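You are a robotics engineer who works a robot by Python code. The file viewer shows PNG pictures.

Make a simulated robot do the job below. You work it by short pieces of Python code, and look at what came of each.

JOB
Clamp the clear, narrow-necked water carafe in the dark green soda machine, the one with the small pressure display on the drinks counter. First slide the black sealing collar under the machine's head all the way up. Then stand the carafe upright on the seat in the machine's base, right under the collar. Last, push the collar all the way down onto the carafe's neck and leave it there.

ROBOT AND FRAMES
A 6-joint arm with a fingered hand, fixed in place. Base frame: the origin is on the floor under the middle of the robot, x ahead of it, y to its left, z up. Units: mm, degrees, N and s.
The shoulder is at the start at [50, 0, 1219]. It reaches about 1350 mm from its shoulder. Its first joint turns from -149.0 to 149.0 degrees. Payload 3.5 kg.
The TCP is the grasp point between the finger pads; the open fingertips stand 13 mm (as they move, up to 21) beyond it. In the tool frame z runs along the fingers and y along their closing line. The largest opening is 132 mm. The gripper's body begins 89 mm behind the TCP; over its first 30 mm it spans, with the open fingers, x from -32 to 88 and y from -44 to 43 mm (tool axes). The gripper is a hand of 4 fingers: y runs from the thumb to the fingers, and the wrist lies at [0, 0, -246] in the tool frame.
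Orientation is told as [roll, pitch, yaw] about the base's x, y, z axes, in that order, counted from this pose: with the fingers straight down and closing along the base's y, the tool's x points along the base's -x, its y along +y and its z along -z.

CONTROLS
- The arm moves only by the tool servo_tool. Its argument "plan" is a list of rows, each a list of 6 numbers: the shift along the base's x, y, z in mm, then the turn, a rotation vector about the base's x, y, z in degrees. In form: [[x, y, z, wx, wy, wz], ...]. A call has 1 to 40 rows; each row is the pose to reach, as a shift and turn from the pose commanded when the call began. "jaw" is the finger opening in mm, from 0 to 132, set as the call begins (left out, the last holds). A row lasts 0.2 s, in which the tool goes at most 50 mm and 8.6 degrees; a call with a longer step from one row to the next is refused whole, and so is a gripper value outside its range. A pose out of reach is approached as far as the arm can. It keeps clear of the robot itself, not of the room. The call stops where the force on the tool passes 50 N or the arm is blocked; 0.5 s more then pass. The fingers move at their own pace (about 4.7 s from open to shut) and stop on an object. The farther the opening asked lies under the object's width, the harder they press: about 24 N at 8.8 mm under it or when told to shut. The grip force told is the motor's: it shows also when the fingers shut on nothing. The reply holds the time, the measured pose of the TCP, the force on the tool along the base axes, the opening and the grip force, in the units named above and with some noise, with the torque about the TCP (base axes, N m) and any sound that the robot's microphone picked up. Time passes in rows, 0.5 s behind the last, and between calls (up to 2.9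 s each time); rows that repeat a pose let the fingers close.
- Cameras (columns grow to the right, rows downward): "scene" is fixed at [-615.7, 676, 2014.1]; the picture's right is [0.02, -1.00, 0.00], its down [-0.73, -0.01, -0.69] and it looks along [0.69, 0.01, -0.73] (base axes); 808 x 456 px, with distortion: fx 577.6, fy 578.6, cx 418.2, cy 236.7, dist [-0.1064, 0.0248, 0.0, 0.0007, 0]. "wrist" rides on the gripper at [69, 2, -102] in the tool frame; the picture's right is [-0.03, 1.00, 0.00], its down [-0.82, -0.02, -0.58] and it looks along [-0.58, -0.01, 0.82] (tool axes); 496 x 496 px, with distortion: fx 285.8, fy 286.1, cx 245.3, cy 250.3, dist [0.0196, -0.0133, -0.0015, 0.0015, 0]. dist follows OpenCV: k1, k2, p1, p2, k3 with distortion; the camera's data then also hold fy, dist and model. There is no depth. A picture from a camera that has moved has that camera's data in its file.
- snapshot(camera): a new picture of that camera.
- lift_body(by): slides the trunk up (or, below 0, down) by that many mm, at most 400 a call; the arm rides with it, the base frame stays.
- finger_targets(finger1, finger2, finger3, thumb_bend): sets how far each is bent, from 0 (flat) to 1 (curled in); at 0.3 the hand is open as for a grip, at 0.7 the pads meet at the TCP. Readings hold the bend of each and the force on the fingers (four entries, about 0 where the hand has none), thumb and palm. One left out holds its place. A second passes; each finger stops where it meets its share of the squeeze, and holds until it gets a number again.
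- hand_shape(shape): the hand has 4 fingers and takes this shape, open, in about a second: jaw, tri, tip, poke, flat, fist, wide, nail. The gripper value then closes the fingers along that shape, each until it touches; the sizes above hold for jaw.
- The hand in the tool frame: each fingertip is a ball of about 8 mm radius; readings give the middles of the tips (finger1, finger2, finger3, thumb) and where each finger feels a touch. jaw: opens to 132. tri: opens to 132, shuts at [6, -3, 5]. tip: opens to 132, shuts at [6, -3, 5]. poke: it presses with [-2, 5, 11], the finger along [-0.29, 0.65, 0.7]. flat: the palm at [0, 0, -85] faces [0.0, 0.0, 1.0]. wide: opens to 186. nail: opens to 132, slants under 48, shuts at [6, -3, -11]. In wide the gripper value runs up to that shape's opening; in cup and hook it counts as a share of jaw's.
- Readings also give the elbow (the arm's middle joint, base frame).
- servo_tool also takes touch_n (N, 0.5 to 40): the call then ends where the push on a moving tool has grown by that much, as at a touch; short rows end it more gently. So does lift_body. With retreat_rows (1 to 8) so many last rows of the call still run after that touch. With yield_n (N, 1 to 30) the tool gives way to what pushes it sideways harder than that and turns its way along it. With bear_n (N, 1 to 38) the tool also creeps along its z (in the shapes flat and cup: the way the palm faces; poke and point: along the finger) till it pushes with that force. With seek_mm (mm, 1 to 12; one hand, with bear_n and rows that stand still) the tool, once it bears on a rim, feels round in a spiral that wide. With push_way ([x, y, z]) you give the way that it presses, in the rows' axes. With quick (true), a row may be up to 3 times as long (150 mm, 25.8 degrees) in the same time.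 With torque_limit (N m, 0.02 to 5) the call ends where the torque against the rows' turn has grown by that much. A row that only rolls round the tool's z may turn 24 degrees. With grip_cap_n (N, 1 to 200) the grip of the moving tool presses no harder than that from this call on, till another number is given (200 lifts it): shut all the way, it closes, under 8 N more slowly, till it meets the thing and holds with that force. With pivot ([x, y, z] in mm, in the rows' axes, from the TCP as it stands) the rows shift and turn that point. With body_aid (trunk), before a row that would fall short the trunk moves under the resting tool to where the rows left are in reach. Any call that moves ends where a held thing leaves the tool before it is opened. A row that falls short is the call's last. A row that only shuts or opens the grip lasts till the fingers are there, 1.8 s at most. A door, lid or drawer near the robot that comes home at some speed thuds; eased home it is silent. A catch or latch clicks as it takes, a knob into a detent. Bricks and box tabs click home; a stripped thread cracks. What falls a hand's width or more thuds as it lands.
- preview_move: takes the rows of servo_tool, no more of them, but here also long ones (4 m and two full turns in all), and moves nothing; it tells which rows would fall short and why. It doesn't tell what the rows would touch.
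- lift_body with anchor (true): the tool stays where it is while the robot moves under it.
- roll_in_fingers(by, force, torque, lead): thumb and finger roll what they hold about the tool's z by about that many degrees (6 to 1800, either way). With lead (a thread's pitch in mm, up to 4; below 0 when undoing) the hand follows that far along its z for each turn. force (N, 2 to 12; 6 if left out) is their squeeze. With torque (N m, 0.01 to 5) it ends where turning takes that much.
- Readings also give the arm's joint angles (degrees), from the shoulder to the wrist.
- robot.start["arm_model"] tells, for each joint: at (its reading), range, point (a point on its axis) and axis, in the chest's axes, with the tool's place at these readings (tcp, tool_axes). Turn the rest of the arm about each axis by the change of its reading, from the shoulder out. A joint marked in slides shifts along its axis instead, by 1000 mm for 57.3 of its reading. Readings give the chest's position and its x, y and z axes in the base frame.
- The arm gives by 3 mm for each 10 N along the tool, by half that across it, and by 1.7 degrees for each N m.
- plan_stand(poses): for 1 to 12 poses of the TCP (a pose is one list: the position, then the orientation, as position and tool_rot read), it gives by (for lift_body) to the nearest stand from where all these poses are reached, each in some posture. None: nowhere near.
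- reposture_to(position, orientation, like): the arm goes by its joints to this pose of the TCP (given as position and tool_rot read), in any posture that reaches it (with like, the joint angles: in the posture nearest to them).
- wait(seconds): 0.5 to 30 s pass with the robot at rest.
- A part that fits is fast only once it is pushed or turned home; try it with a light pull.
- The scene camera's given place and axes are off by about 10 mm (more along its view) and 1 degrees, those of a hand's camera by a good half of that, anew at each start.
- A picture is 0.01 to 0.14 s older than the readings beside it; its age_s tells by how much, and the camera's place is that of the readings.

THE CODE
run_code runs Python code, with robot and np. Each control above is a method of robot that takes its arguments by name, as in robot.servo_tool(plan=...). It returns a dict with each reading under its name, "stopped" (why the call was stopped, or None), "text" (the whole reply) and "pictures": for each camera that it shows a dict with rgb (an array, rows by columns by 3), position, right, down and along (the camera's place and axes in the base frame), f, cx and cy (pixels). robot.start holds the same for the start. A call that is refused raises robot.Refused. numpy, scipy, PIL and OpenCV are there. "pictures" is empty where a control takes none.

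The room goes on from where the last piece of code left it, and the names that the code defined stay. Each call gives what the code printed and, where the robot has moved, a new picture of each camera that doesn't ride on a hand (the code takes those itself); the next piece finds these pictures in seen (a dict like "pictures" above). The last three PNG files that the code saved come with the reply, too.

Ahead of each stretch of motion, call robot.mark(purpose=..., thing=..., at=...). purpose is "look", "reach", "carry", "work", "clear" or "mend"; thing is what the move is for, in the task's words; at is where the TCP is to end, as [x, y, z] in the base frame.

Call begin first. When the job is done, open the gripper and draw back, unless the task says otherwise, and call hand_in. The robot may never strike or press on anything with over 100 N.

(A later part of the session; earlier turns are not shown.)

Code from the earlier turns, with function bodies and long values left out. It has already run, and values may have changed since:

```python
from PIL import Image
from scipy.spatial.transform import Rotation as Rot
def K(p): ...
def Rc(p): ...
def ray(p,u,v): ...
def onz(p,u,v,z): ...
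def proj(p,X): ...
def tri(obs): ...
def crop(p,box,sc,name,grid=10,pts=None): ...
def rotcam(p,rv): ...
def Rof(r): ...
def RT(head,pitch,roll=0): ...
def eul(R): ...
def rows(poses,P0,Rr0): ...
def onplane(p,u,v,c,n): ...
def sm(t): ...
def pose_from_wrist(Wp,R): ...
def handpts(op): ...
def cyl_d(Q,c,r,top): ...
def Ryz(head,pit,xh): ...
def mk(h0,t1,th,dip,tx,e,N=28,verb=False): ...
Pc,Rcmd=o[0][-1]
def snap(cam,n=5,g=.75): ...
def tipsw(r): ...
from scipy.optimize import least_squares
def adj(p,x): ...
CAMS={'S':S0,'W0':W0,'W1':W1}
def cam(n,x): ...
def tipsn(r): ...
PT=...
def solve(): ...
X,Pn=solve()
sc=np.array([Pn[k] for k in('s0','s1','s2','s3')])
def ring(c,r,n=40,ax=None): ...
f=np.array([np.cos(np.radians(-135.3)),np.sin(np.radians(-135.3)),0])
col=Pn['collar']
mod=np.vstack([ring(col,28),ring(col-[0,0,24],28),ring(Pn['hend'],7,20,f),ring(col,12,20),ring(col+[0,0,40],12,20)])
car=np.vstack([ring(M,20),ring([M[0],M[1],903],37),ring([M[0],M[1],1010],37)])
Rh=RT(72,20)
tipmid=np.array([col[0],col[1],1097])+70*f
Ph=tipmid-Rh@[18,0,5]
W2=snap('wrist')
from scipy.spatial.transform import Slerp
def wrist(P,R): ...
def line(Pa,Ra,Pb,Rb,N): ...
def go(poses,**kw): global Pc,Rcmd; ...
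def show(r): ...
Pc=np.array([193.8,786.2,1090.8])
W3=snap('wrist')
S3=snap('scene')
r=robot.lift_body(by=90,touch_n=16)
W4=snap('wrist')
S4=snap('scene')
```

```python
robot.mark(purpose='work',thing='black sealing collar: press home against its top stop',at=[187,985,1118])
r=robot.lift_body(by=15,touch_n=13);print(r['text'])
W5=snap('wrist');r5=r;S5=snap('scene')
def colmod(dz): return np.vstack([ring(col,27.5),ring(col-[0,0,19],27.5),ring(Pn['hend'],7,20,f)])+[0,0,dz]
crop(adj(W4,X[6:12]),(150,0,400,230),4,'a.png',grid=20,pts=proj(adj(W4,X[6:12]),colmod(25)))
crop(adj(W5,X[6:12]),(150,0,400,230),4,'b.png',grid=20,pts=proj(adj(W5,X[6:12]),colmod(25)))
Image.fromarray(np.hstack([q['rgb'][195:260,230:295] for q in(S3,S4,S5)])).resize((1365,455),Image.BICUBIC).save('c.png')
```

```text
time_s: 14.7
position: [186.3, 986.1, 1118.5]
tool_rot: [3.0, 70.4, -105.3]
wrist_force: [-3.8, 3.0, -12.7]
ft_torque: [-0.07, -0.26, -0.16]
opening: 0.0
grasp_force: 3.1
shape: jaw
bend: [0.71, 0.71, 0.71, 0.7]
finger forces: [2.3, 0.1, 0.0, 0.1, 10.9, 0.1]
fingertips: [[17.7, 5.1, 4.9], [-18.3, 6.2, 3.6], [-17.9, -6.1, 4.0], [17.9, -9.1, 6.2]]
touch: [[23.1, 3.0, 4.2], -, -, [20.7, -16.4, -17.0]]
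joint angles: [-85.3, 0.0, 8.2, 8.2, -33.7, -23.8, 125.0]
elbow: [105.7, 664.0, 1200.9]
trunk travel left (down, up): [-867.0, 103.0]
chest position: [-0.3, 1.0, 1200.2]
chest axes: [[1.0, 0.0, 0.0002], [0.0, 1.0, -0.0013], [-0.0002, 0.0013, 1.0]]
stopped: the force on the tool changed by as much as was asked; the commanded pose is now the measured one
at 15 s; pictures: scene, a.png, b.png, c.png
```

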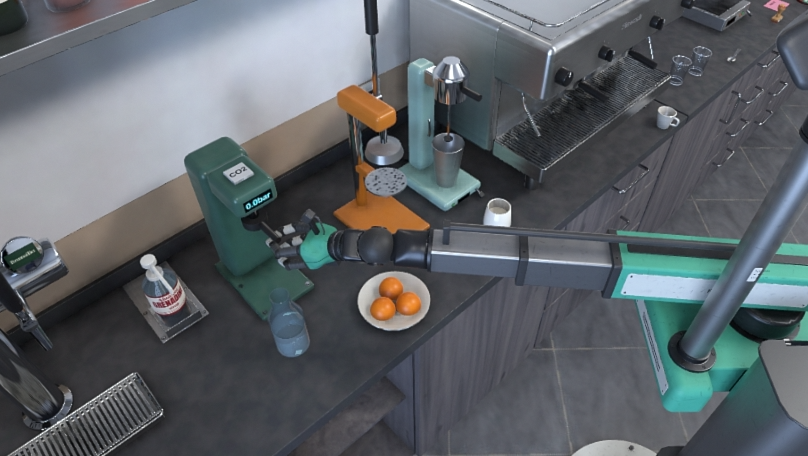

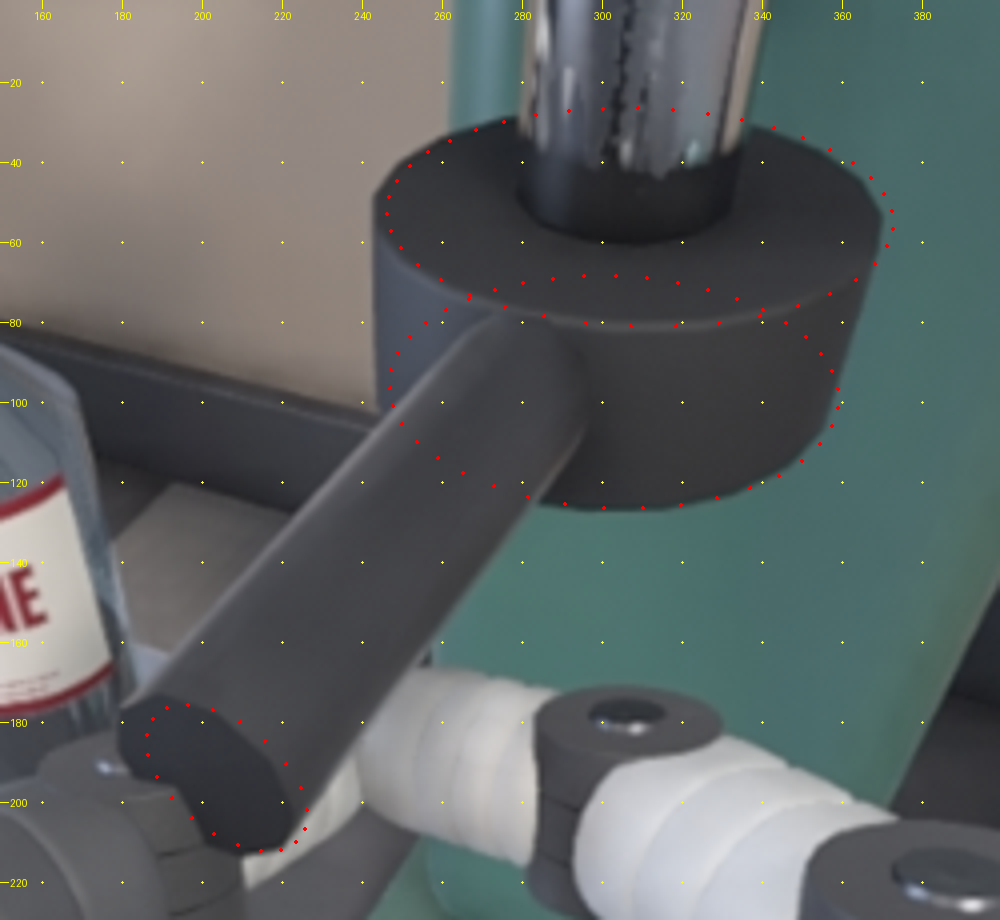

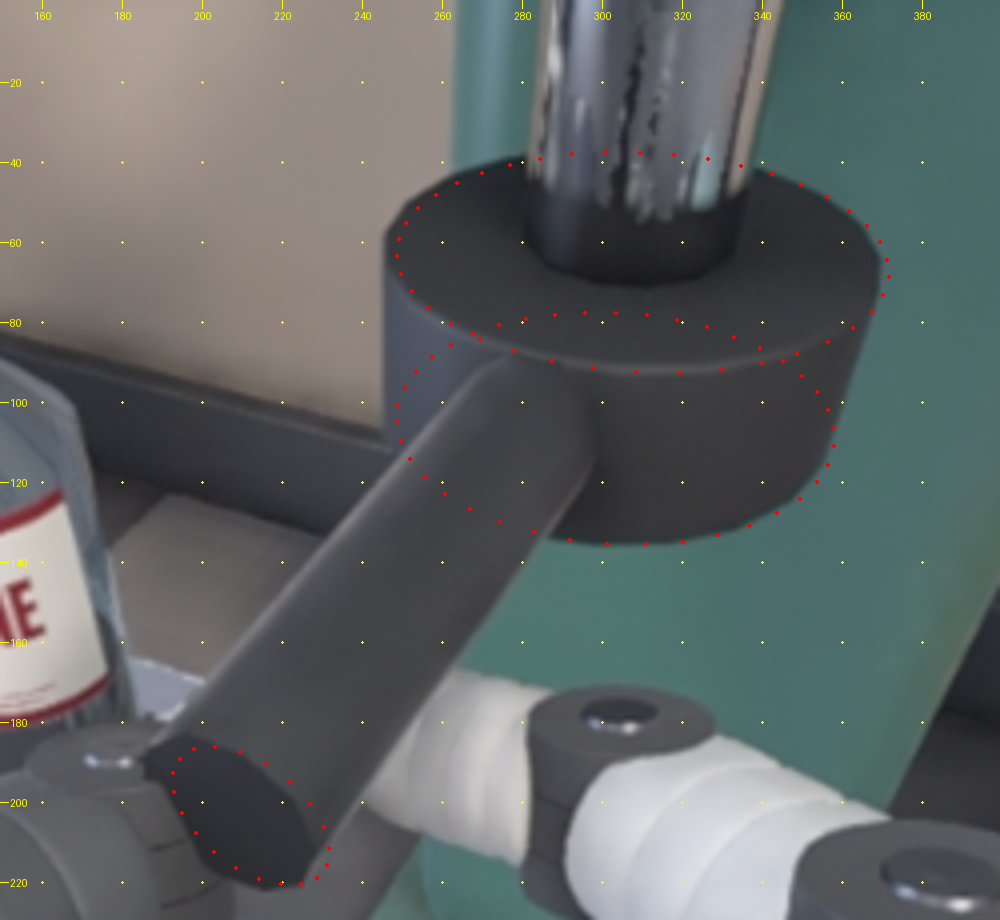

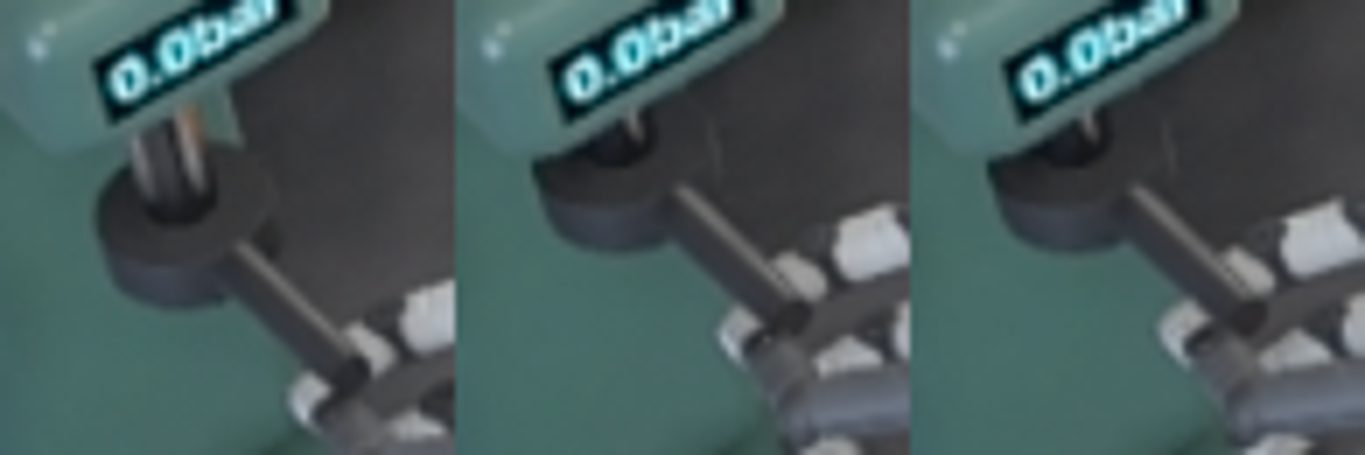

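```python
CAMS.update(W2=W2,W3=W3,W4=W4)
PT['s0']+=[('W2',216.5,144.3),('W3',245.5,220.7),('W4',244.7,238.2)]
PT['s1']+=[('W2',286.3,167)]
PT['s2']+=[('W2',250.2,213.2),('W3',316.7,350),('W4',309.2,361.2)]
PT['s3']+=[('W4',200.7,309)]
PT['collar']+=[('W3',307.5,29.5)]
PT['hend']+=[('W3',196.5,171.5)]
PT['mouth']+=[('W2',44.3,99.5)]
X,Pn=solve()
def fingers(op):
    o=[]
    ch=np.array([[op/2+8,5,8],[25+.42*op,-12,10],[44+.25*op,-36,12],[35,-89,13],[33,-138,13]])
    for a,b in zip(ch[:-1],ch[1:]):
        for t in np.linspace(0,1,6):
            y,z,rr=a+(b-a)*t
            o+=[[x,sg*y,z,rr] for x in(18,-18) for sg in(1,-1)]
    o+=[[x,y,z,10] for x in(-25,25) for y in(-20,0,20) for z in(-95,-115,-130)]+[[78,y,-99,10] for y in(-10,10)]
    return np.array(o)
def clr(P,R,op,M,hz):
    F=fingers(op);Q=P+F[:,:3]@R.T
    prof=np.array([[0,0],[10,0],[20,0],[19,-15],[18,-33],[24,-45],[31,-58],[37,-70]]+[[37,-z] for z in range(75,180,5)])
    rr=np.hypot(*(Q[:,:2]-M[:2]).T);d=np.hypot(rr[:,None]-prof[:,0],(Q[:,2]-M[2])[:,None]-prof[:,1]).min(1)-F[:,3]
    H=np.array([[col[0],col[1],hz]+f*t for t in range(25,88,3)])
    return round(d.min()),round((np.linalg.norm(Q[:,None]-H,axis=2).min(1)-7-F[:,3]).min())
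col=Pn['collar'];M=Pn['mouth']
Pc,Rcmd=np.array(r5['position']),Rof(r5)
print('wrist',wrist(Pc,Rcmd))
Rg=RT(68,12);hv=np.array([np.cos(np.radians(68)),np.sin(np.radians(68)),0]);lv=np.cross([0,0,1],hv)
Pg=M-3*hv;zw=wrist(Pc,Rcmd)[2]
dh=(Pg-Pc)@hv;dl=(Pg-Pc)@lv;print(dh,dl)
N=18;poses=[]
for i in range(1,N+1):
    t=i/N
    pit=19.6+2.6*sm(t/.14)-10.2*sm((t-.36)/.45)
    R=RT(72-4*sm(t),pit);P=Pc+hv*dh*sm((t-.04)/.5)+lv*dl*sm((t-.38)/.62);P[2]=zw+246.3*R[2,2]
    poses.append((P,R));print(i,P,round(pit,1),clr(P,R,min(118,i*5.6),M,1146),clr(P,R,min(118,(i+2)*5.6),M,1146))
print(robot.preview_move(plan=rows(poses,Pc,Rcmd))['text'])
```

```text
cost 36.760977320852604 100 scene [2.95, 4.32, -3.07, -0.3, -0.13, -0.2] wrist [0.96, 3.64, 2.35, -0.11, 0.15, 0.73]
s0 [ 231.3 1123.3  916.8] [1.1 1.5 1.7] [(-0.0, -0.2), (-0.0, -0.1), (-0.9, 0.9), (0.1, -0.7), (0.4, 0.3)]
s1 [ 319.2 1035.9  916.8] [1.5 1.6 1.7] [(0.3, 0.2), (0.6, -1.7), (-0.4, 0.5)]
s2 [242.  960.5 916.8] [1.  0.8 1.7] [(-0.1, 0.4), (-0.5, -1.0), (-1.3, 1.2), (0.7, -1.0), (1.1, 0.6)]
s3 [ 154.8 1048.5  916.8] [1.1 1.2 1.7] [(-0.3, -0.1), (-0.1, 0.1), (0.3, 0.5)]
collar [ 238.7 1043.2 1126.7] [0.9 1.5 0.9] [(0.2, -0.0), (0.9, 0.2), (-0.5, -0.2)]
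hend [ 173.4  979.  1120.8] [0.4 1.2 1. ] [(-0.2, -0.4), (-0.3, 0.2), (0.0, 0.1)]
mouth [  83.1  971.8 1079.2] [0.8 1.2 1. ] [(-0.3, -0.5), (0.8, -0.1), (-1.0, 0.8)]
wrist [ 112.7  766.  1201. ]
-54.904489468182675 90.2840286069371
1 [ 186.2  986.  1114.7] 20.5 (30, 3) (29, 6)
2 [ 185.2  983.3 1109.1] 21.9 (26, 9) (24, 12)
3 [ 183.   978.  1107.9] 22.2 (24, 11) (22, 14)
4 [ 180.1  970.7 1107.9] 22.2 (23, 12) (21, 15)
5 [ 176.8  962.5 1107.9] 22.2 (24, 15) (21, 18)
6 [ 173.4  954.1 1107.9] 22.2 (24, 20) (21, 24)
7 [ 170.2  946.4 1108.4] 22.1 (25, 27) (21, 30)
8 [ 165.2  941.1 1111.7] 21.3 (24, 33) (21, 36)
9 [ 157.9  939.4 1117.4] 19.9 (23, 34) (20, 38)
10 [ 149.4  941.8 1124.5] 18.1 (23, 31) (21, 34)
11 [ 139.5  945.8 1132.2] 16.2 (27, 27) (26, 30)
12 [ 128.6  950.2 1139.6] 14.4 (34, 26) (34, 28)
13 [ 117.4  954.7 1145.5] 13.0 (40, 28) (40, 28)
14 [ 106.6  959.1 1149.2] 12.1 (43, 31) (44, 30)
15 [  96.9  963.  1149.8] 12.0 (46, 34) (48, 32)
16 [  89.1  966.1 1149.8] 12.0 (50, 36) (52, 34)
17 [  83.9  968.2 1149.8] 12.0 (54, 38) (57, 35)
18 [  82.   969.  1149.8] 12.0 (57, 37) (60, 35)
every row is in reach
fingertips at the last pose, as now bent (base frame): [[91.0, 972.0, 1165.0], [89.0, 963.0, 1130.0], [77.0, 968.0, 1130.0], [78.0, 978.0, 1165.0]]
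at 15 s; pictures: scene
```

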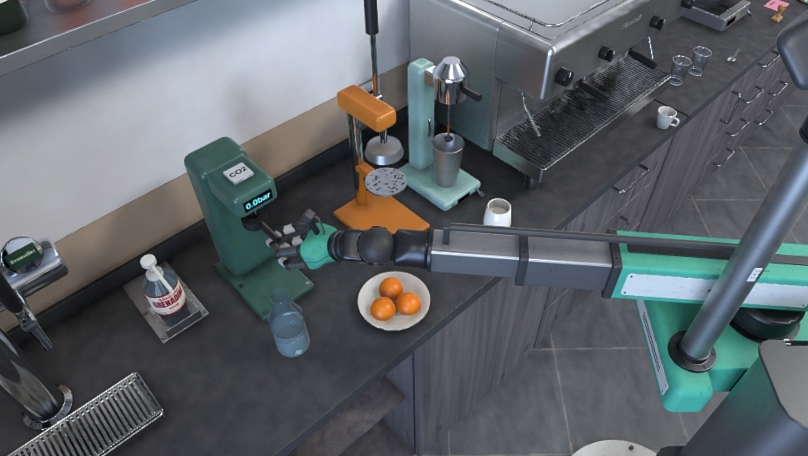

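```python
robot.mark(purpose='reach',thing='water carafe',at=[82,969,975])
r=go(poses,jaw=110);show(r);print(Pc,eul(Rcmd),np.degrees(Rot.from_matrix(Rof(r)@Rcmd.T).as_rotvec()),r['joint angles'])
W6=snap('wrist');r6=r;S6=snap('scene')
def carmod(M): return np.vstack([ring(M,20),ring(M-[0,0,176],37),ring(M-[0,0,70],37)])
crop(adj(W6,X[6:12]),(0,0,496,496),2.2,'w.png',grid=0,pts=proj(adj(W6,X[6:12]),np.vstack([colmod(25),carmod(M)])))
crop(adj(S6,X[:6]),(200,170,380,365),5,'a.png',grid=0,pts=proj(adj(S6,X[:6]),colmod(25)))
```

```text
{'stopped': None, 'position': [83.1, 966.0, 1148.4], 'tool_rot': [-1.4, 77.8, -113.1], 'wrist_force': [-0.2, 0.9, 0.5], 'ft_torque': [-0.02, -0.03, -0.02], 'opening': 109.8, 'grasp_force': 0.1, 'finger forces': [0.0, 0.1, 0.0, 0.1, 0.0, 0.0], 'chest position': [-1.2, -0.7, 1200.8]}
[  82.   969.  1149.8] [  -0.   78. -112.] [-0.1  0.3  0.3] [-94.3, 0.0, 7.6, 7.6, -63.7, -28.6, 156.8]
at 19 s; pictures: scene, w.png, a.png
```

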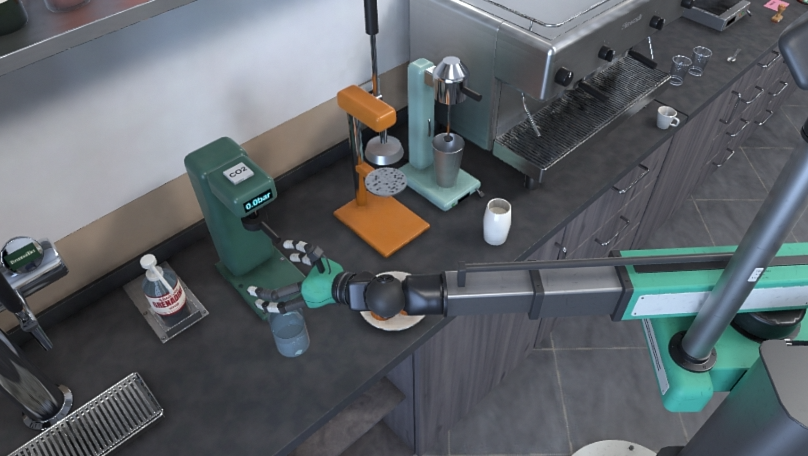

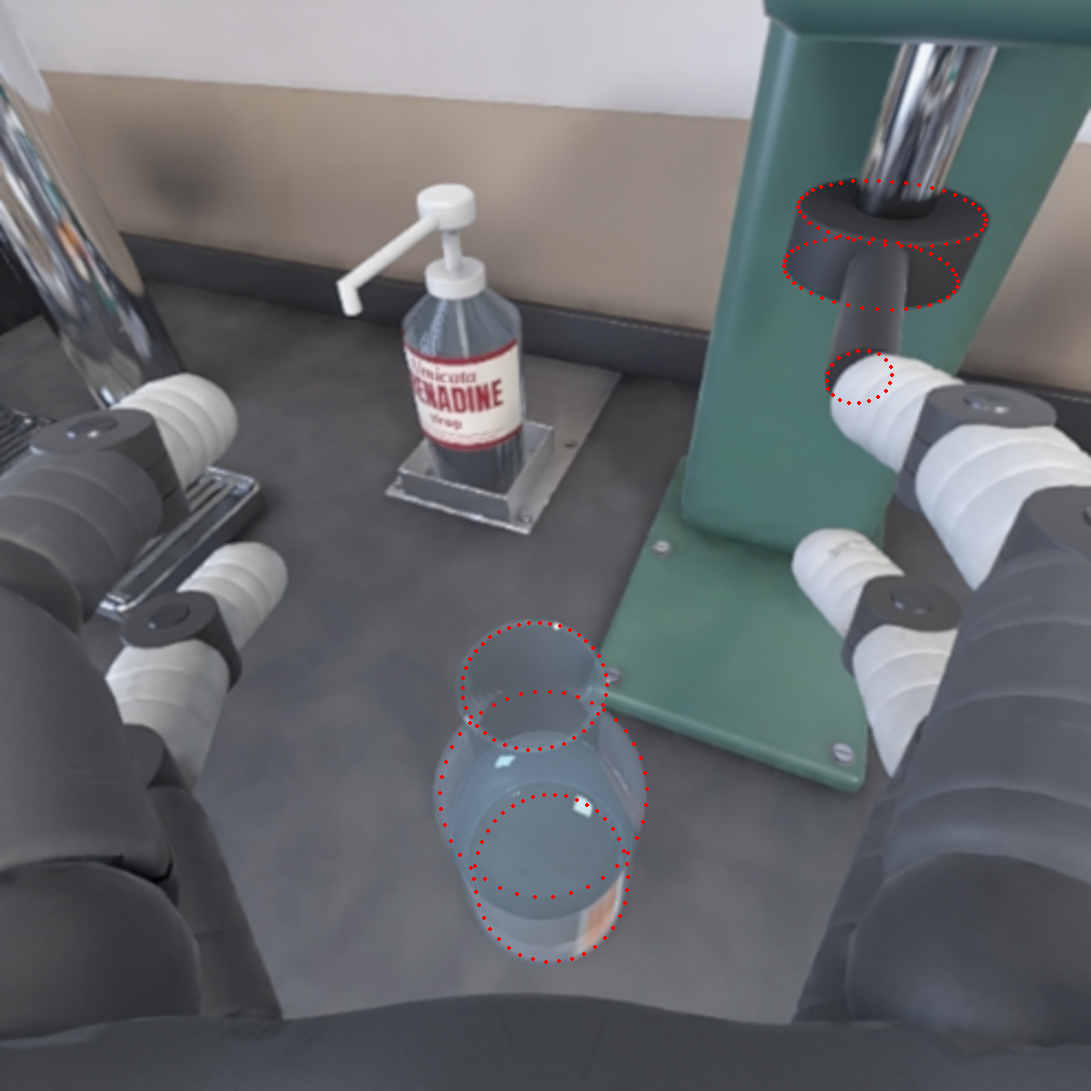

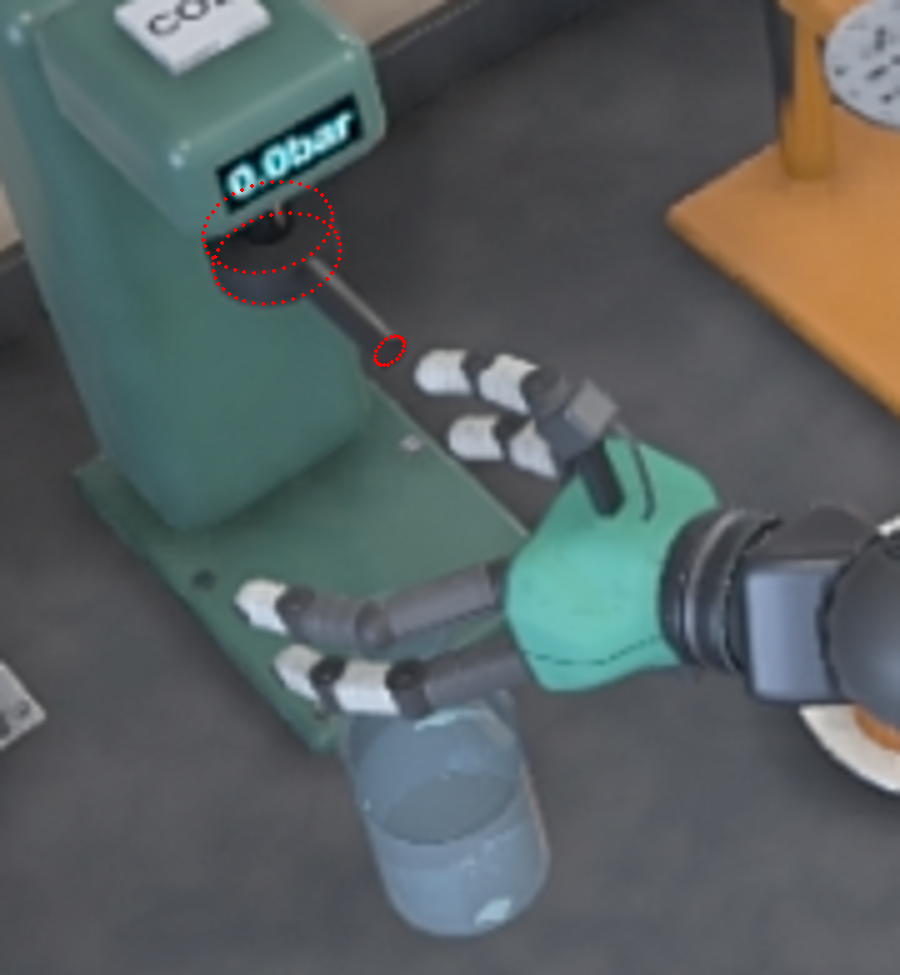

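```python
print(r6['fingertips'])
robot.mark(purpose='reach',thing='water carafe',at=[83,970,975])
r=robot.lift_body(by=-174);show(r)
Pc=Pc+[0,0,-174]
W7=snap('wrist');r7=r;S7=snap('scene')
crop(adj(W7,X[6:12]),(0,0,496,496),2.2,'w.png',grid=0,pts=proj(adj(W7,X[6:12]),np.vstack([carmod(M),sc])))
crop(adj(S7,X[:6]),(240,240,540,420),4,'a.png',grid=0)
```

```text
[[18.4, 62.7, 5.6], [-18.2, 63.1, 4.6], [-17.6, -62.9, 5.6], [18.1, -63.9, 4.5]]
{'stopped': None, 'position': [83.9, 965.9, 974.8], 'tool_rot': [-1.4, 77.7, -113.1], 'wrist_force': [0.3, 0.5, -0.2], 'ft_torque': [-0.01, 0.01, 0.0], 'opening': 109.8, 'grasp_force': 0.1, 'finger forces': [0.1, 0.0, 0.0, 0.0, 0.0, 0.0], 'chest position': [-0.1, -0.2, 1028.5]}
at 21 s; pictures: scene, w.png, a.png
```

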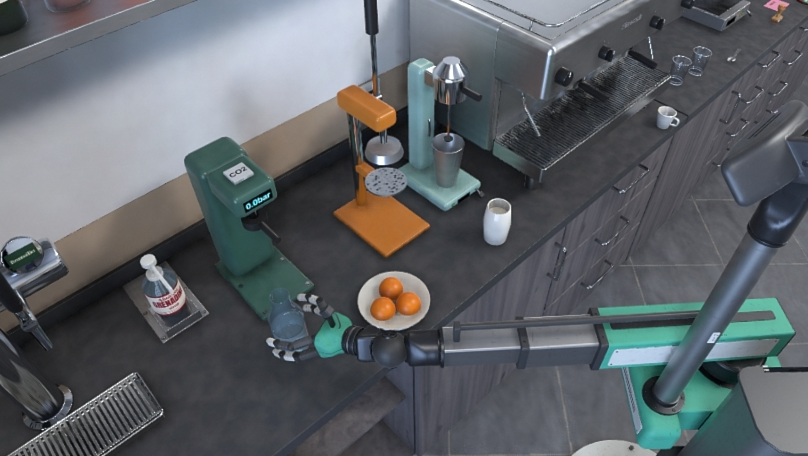

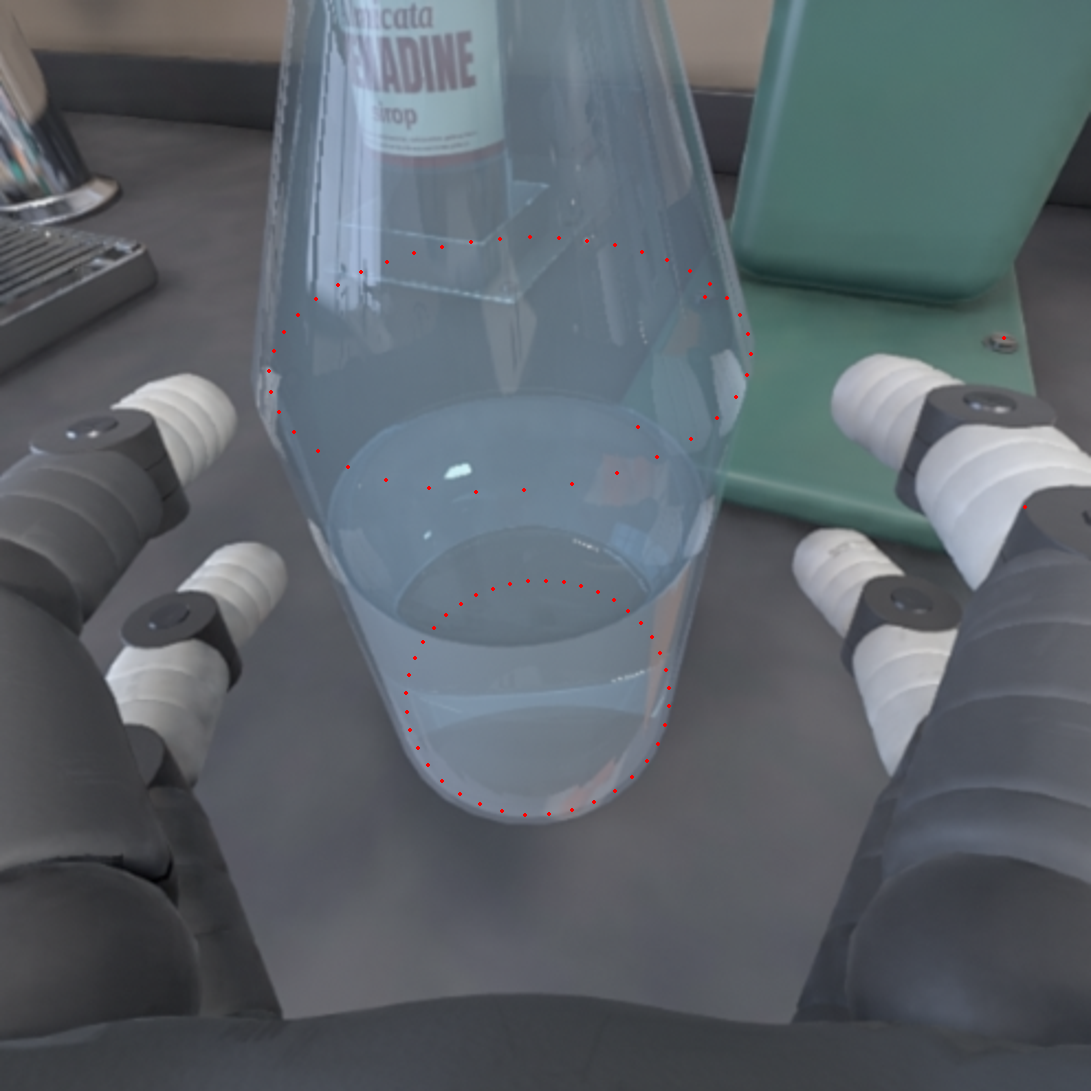

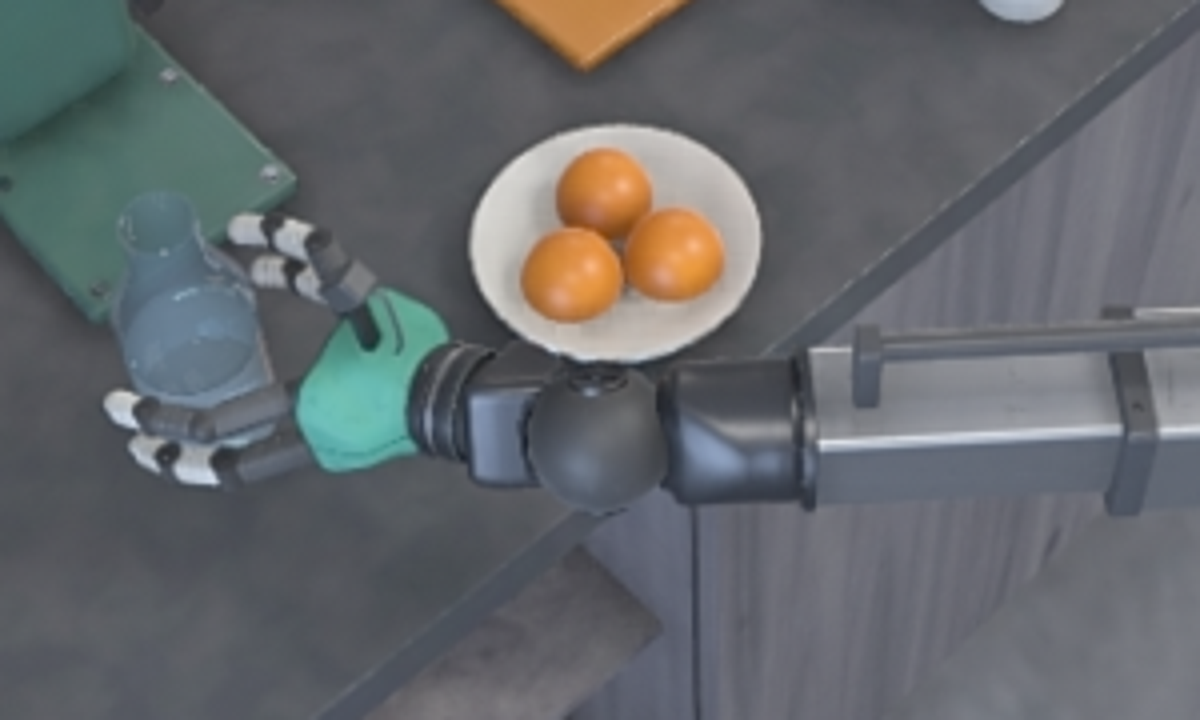

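```python
def fitcyl(p,pts,x0):
    def res(x):
        o=[]
        for u,v in pts:
            d=ray(p,u,v)[:2];d/=np.linalg.norm(d);e=x[:2]-p['position'][:2];o.append(abs(d[0]*e[1]-d[1]*e[0])-x[2])
        return o
    return res
p7=adj(W7,X[6:12]);p6=adj(W6,X[6:12]);p2=adj(W2,X[6:12])
k=lambda L,s_=2.2:[(u/s_-.5,v/s_-.5) for u,v in L]
ra=fitcyl(p7,k([(266,430),(330,580),(405,745),(745,400),(707,560),(668,735)]),0)
rb=fitcyl(p6,k([(440,830),(468,905),(647,810),(630,890)]),0)
rc=fitcyl(p2,k([(165,665),(222,735),(443,570),(465,625)],3.5),0)
so=least_squares(lambda x:ra(x)+rb(x)+rc(x),[83,972,37]);print(so.x,so.fun)
A=np.r_[so.x[:2],0];d=A-np.array(r7['position']);print('ahead',d@hv,'left',d@lv)
Q=onplane(p7,530/2.2-.5,824/2.2-.5,A-hv*so.x[2],hv);print('bottom',Q)
```

```text
[ 82.8 973.6  38.9] [ 0.5  0.8  0.5  0.1  0.2  0.9 -0.2  1.9 -0.1  0.5 -1.6 -2.3 -0.3 -0.9]
ahead 6.746198660228127 left 3.891836560570616
bottom [ 67.1 938.  898. ]
at 21 s; pictures: none, as the robot has not moved
```

```python
Pt=Pc+4*hv+3.6*lv
robot.mark(purpose='reach',thing='water carafe: grasp its body',at=[82,971,975])
r=go(line(Pc,Rcmd,Pt,Rcmd,3)+[line(Pc,Rcmd,Pt,Rcmd,3)[-1]]*5,jaw=60);print(r['text'])
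W8=snap('wrist');r8=r;S8=snap('scene')
crop(adj(W8,X[6:12]),(0,0,496,496),2.2,'w.png',grid=0,pts=proj(adj(W8,X[6:12]),np.vstack([carmod(M),sc])))
```

```text
time_s: 23.3
position: [82.6, 971.8, 974.4]
tool_rot: [-1.6, 77.7, -113.5]
wrist_force: [1.8, -0.3, -0.6]
mean force: [0.58, -0.21, -0.15]
ft_torque: [0.01, 0.03, -0.06]
opening: 66.6
grasp_force: 18.5
shape: jaw
bend: [0.51, 0.51, 0.49, 0.49]
finger forces: [17.1, 17.5, 18.2, 0.0, 15.1, 0.1]
fingertips: [[18.4, 39.3, 5.3], [-18.1, 40.5, 5.3], [-17.8, -41.6, 4.5], [17.8, -43.3, 4.0]]
touch: [[17.5, 35.5, 5.5], [-18.1, 35.4, 5.6], [-17.9, -37.1, 4.9], [17.6, -37.8, 5.3]]
joint angles: [-94.4, 0.0, 7.8, 7.8, -63.7, -28.7, 156.9]
elbow: [3.0, 647.9, 1029.3]
joints allow a turn about the tool's z of: [10.0, -330.0]
trunk travel left (down, up): [-693.0, 277.0]
chest position: [0.0, -0.2, 1028.5]
chest axes: [[1.0, 0.0, -0.0001], [0.0, 1.0, 0.0], [0.0001, 0.0, 1.0]]
at 23 s; pictures: scene, w.png
```

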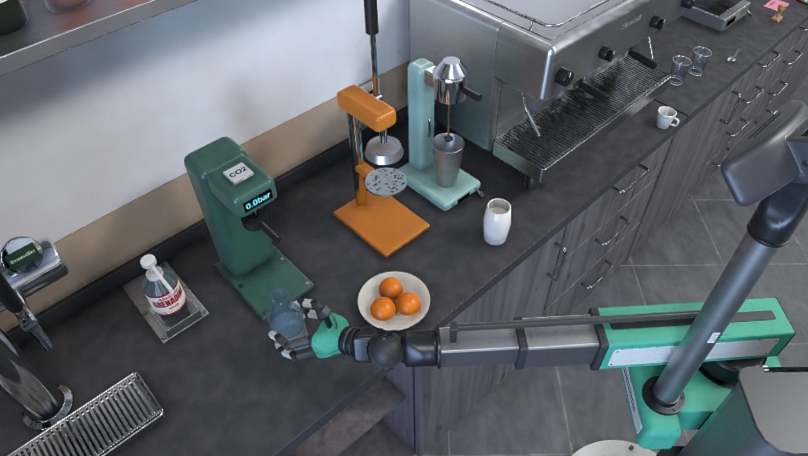

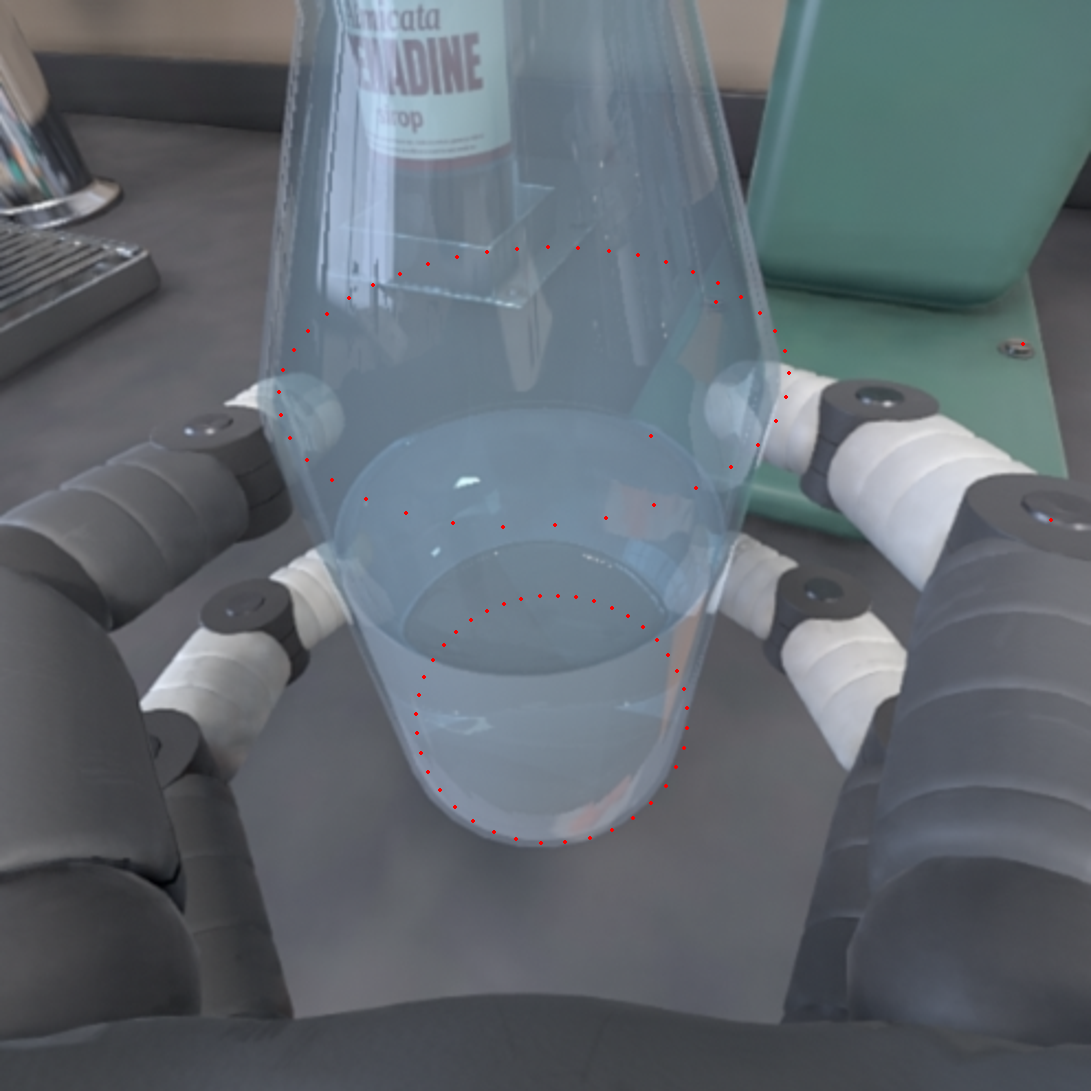

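```python
robot.mark(purpose='carry',thing='water carafe to the seat under the collar',at=[238,1041,988])
r=robot.lift_body(by=28);print(r['text'])
Pc=Pc+[0,0,28]
W9=snap('wrist');r9=r;S9=snap('scene')
dP=np.array(r9['position'])-r8['position']
crop(adj(W9,X[6:12]),(0,0,496,496),2.2,'w.png',grid=0,pts=proj(adj(W9,X[6:12]),np.vstack([carmod(M+dP),sc])))
crop(adj(S9,X[:6]),(230,250,370,380),7,'a.png',grid=0,pts=proj(adj(S9,X[:6]),carmod(M+dP)[::2]))
```

```text
time_s: 24.2
position: [81.4, 972.4, 1003.2]
tool_rot: [-1.5, 77.8, -113.1]
wrist_force: [0.2, -0.1, -3.0]
ft_torque: [0.02, 0.01, -0.01]
opening: 66.7
grasp_force: 18.0
shape: jaw
bend: [0.51, 0.51, 0.49, 0.49]
finger forces: [16.0, 16.5, 18.4, 0.0, 14.2, 0.0]
fingertips: [[18.4, 39.3, 5.3], [-18.1, 40.5, 5.3], [-17.8, -41.6, 4.5], [17.8, -43.3, 4.0]]
touch: [[17.6, 34.6, 5.4], [-18.9, 34.8, 5.5], [-17.9, -36.8, 4.9], [18.5, -37.6, 4.9]]
joint angles: [-94.4, 0.0, 7.8, 7.8, -63.7, -28.7, 156.9]
elbow: [1.3, 649.6, 1055.8]
trunk travel left (down, up): [-721.0, 249.0]
chest position: [-0.2, 1.2, 1055.6]
chest axes: [[1.0, 0.0, 0.0], [0.0, 1.0, -0.0004], [0.0, 0.0004, 1.0]]
at 24 s; pictures: scene, w.png, a.png
```

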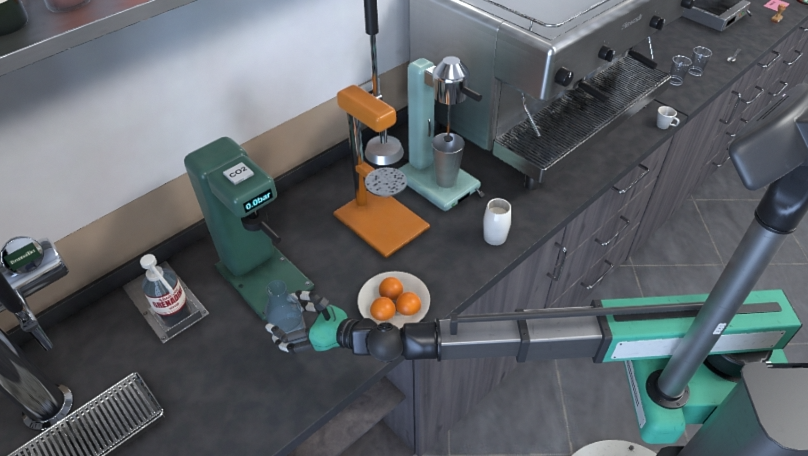

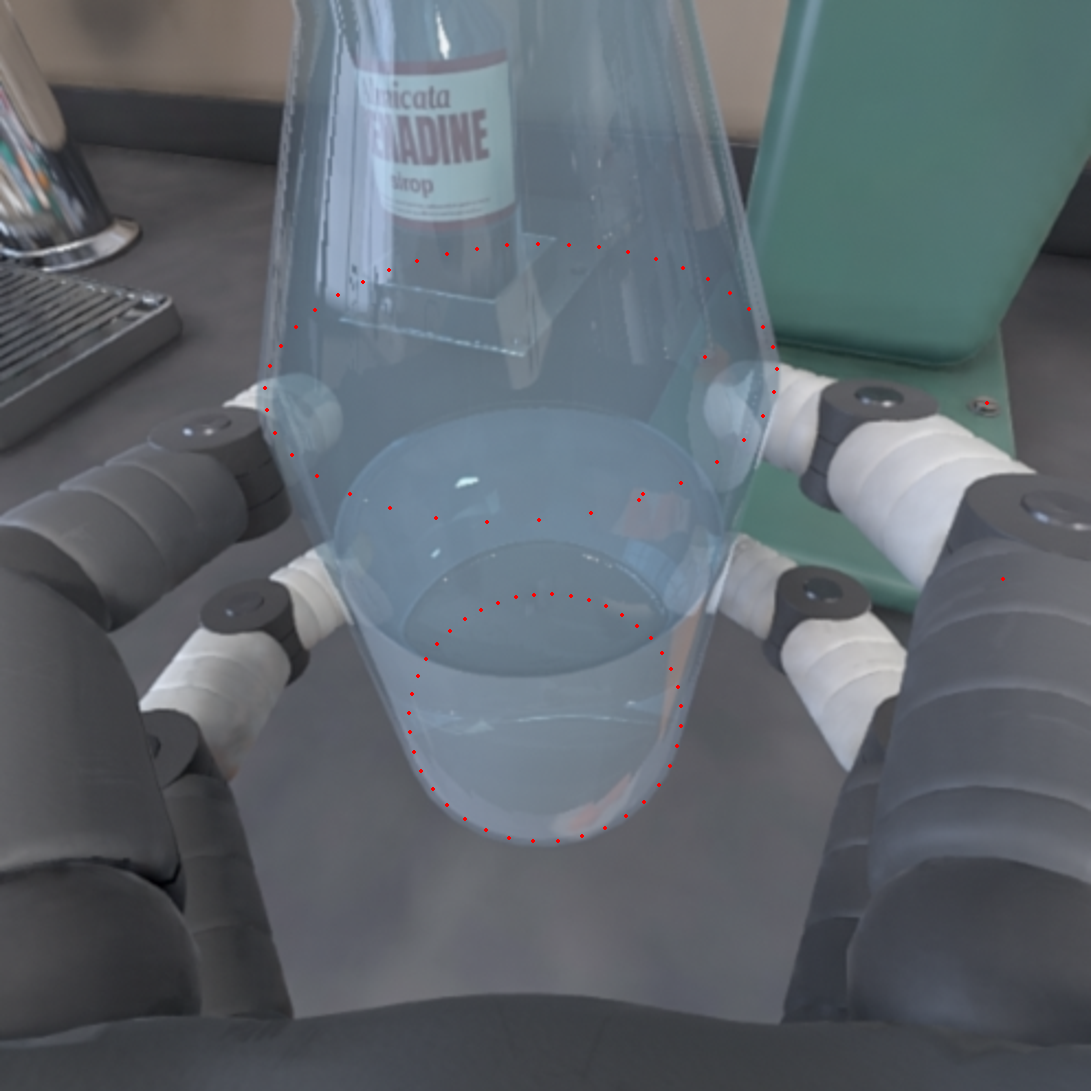

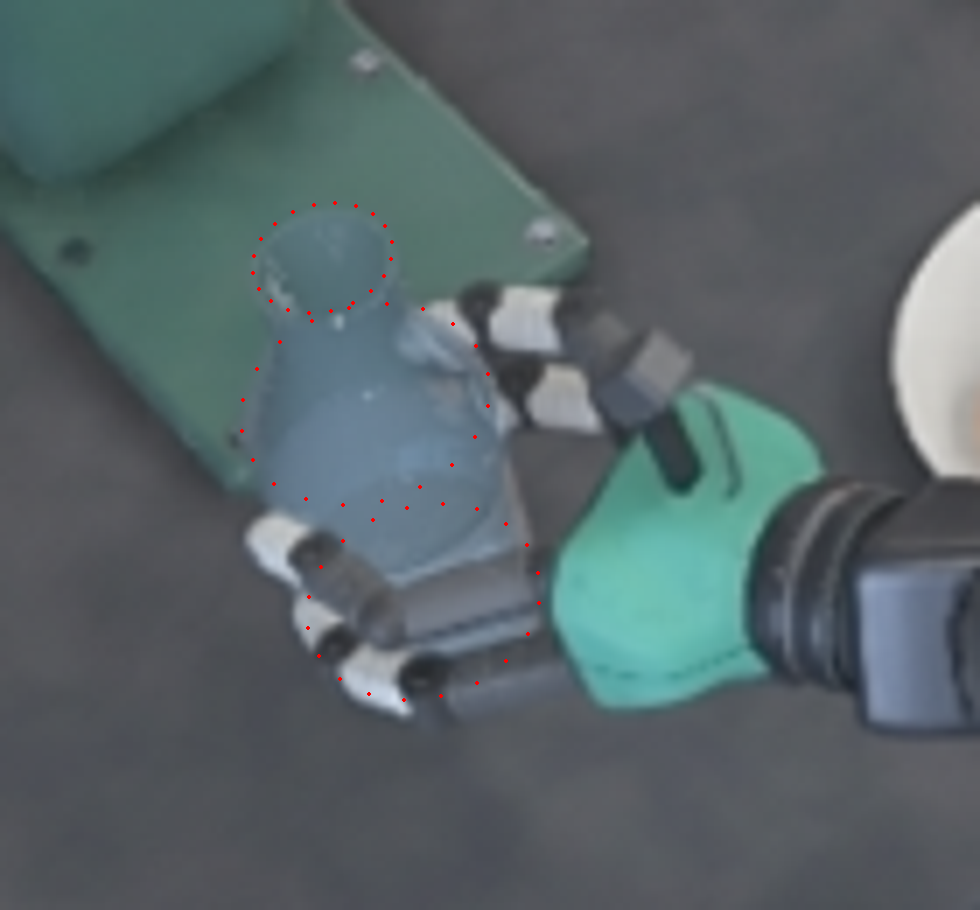

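```python
robot.mark(purpose='carry',thing='water carafe to the seat under the collar',at=[237,1043,988])
r=go(line(Pc,Rcmd,Pc+[155.0,70.7,0],Rcmd,14));show(r)
W10=snap('wrist');r10=r;S10=snap('scene')
ax=np.array([237.8,1043,M[2]+28])
crop(adj(W10,X[6:12]),(0,0,496,496),2.2,'w.png',grid=0,pts=proj(adj(W10,X[6:12]),np.vstack([carmod(ax),[Pn[k] for k in('s0','s1','s2','s3')]])))
crop(adj(S10,X[:6]),(210,190,340,320),7,'a.png',grid=0,pts=proj(adj(S10,X[:6]),np.vstack([carmod(ax)[::2],colmod(25)[::2]])))
```

```text
{'stopped': None, 'position': [236.2, 1043.3, 1003.8], 'tool_rot': [-1.4, 77.8, -113.0], 'wrist_force': [0.2, 0.2, -3.5], 'ft_torque': [0.01, -0.02, 0.02], 'opening': 66.7, 'grasp_force': 18.6, 'finger forces': [15.8, 16.6, 18.2, 0.0, 14.2, 0.0], 'chest position': [-0.1, 1.2, 1055.5]}
at 27 s; pictures: scene, w.png, a.png
```

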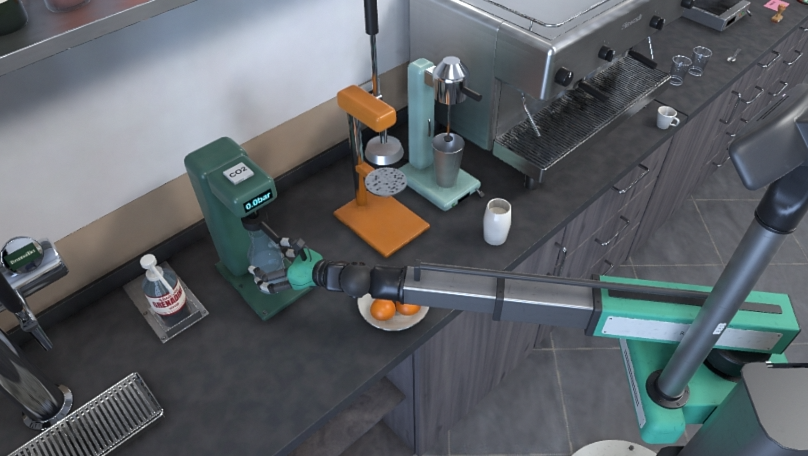

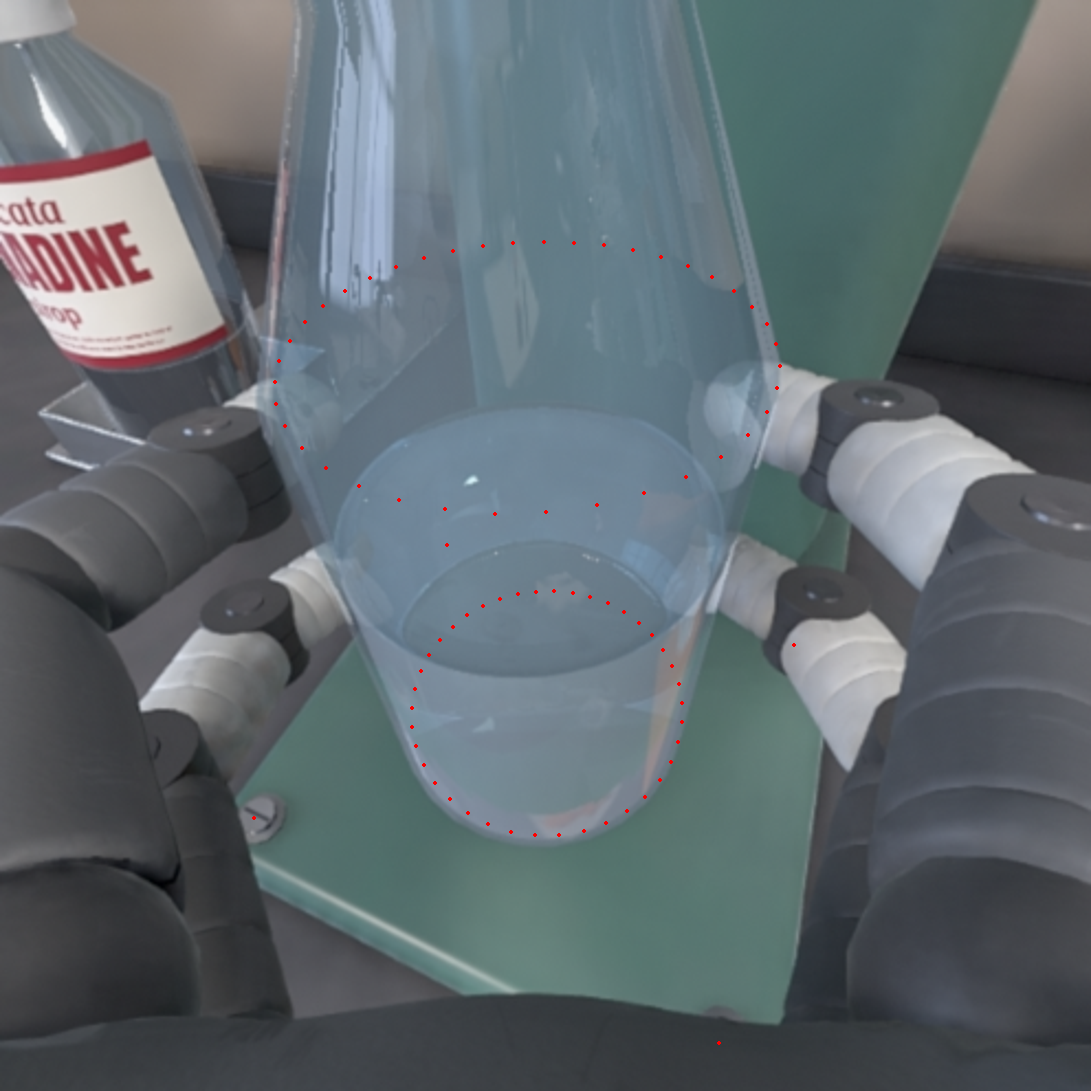

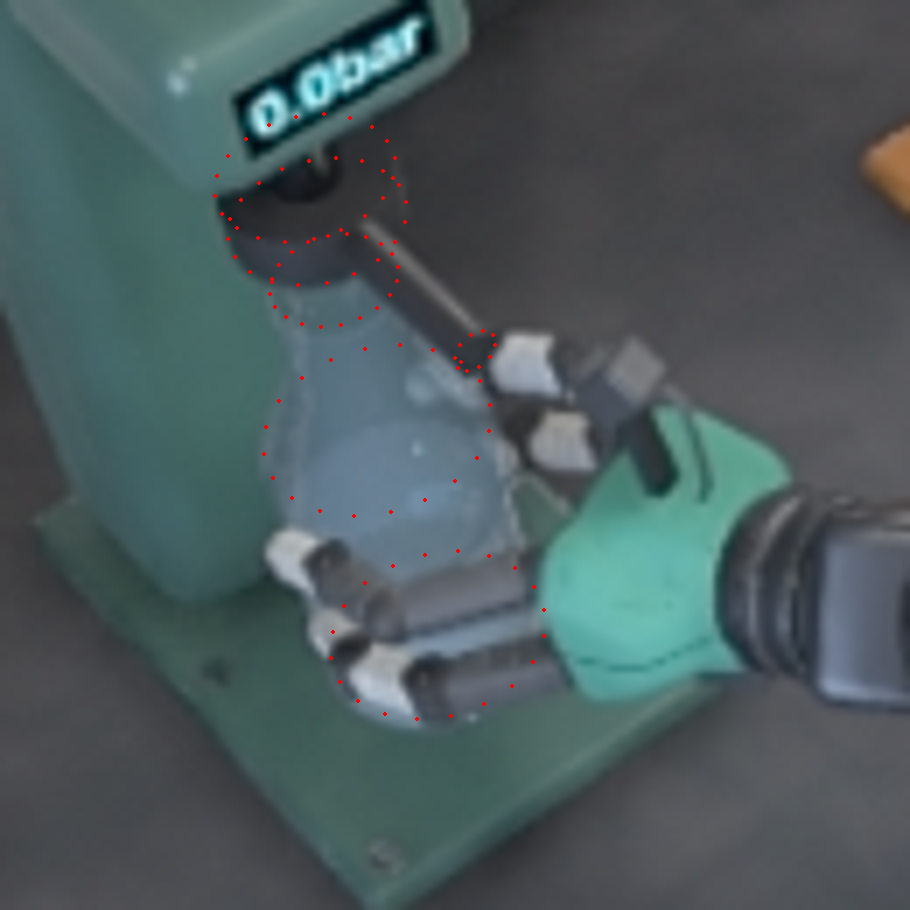

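```python
robot.mark(purpose='carry',thing='water carafe: set down on the seat',at=[237,1043,988])
r=robot.lift_body(by=-22,touch_n=3.5);print(r['text'])
r11=r
W11=snap('wrist');S11=snap('scene')
ax=np.array([237.8,1043,M[2]+r['position'][2]-974.6])
crop(adj(W11,X[6:12]),(0,0,496,496),2.2,'w.png',grid=0,pts=proj(adj(W11,X[6:12]),np.vstack([carmod(ax),[Pn[k] for k in('s0','s1','s2','s3')]])))
```

```text
time_s: 28.8
position: [236.3, 1044.2, 991.6]
tool_rot: [-1.9, 77.7, -113.5]
wrist_force: [-0.2, 0.3, -2.1]
ft_torque: [-0.02, 0.01, -0.04]
opening: 66.7
grasp_force: 18.3
shape: jaw
bend: [0.51, 0.51, 0.49, 0.49]
finger forces: [16.0, 16.5, 18.2, 0.0, 14.2, 0.0]
fingertips: [[18.4, 39.3, 5.3], [-18.1, 40.5, 5.3], [-17.8, -41.6, 4.5], [17.8, -43.3, 4.0]]
touch: [[18.0, 34.3, 4.6], [-18.1, 35.3, 5.7], [-18.2, -37.5, 4.7], [17.9, -38.4, 5.7]]
joint angles: [-83.2, 0.0, 9.9, 9.9, -49.9, -19.3, 141.9]
elbow: [136.1, 720.3, 1042.4]
trunk travel left (down, up): [-708.0, 262.0]
chest position: [0.1, -0.1, 1043.9]
chest axes: [[1.0, 0.0, -0.0001], [0.0, 1.0, -0.0001], [0.0001, 0.0001, 1.0]]
stopped: the force on the tool changed by as much as was asked; the commanded pose is now the measured one
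at 29 s; pictures: scene, w.png
```

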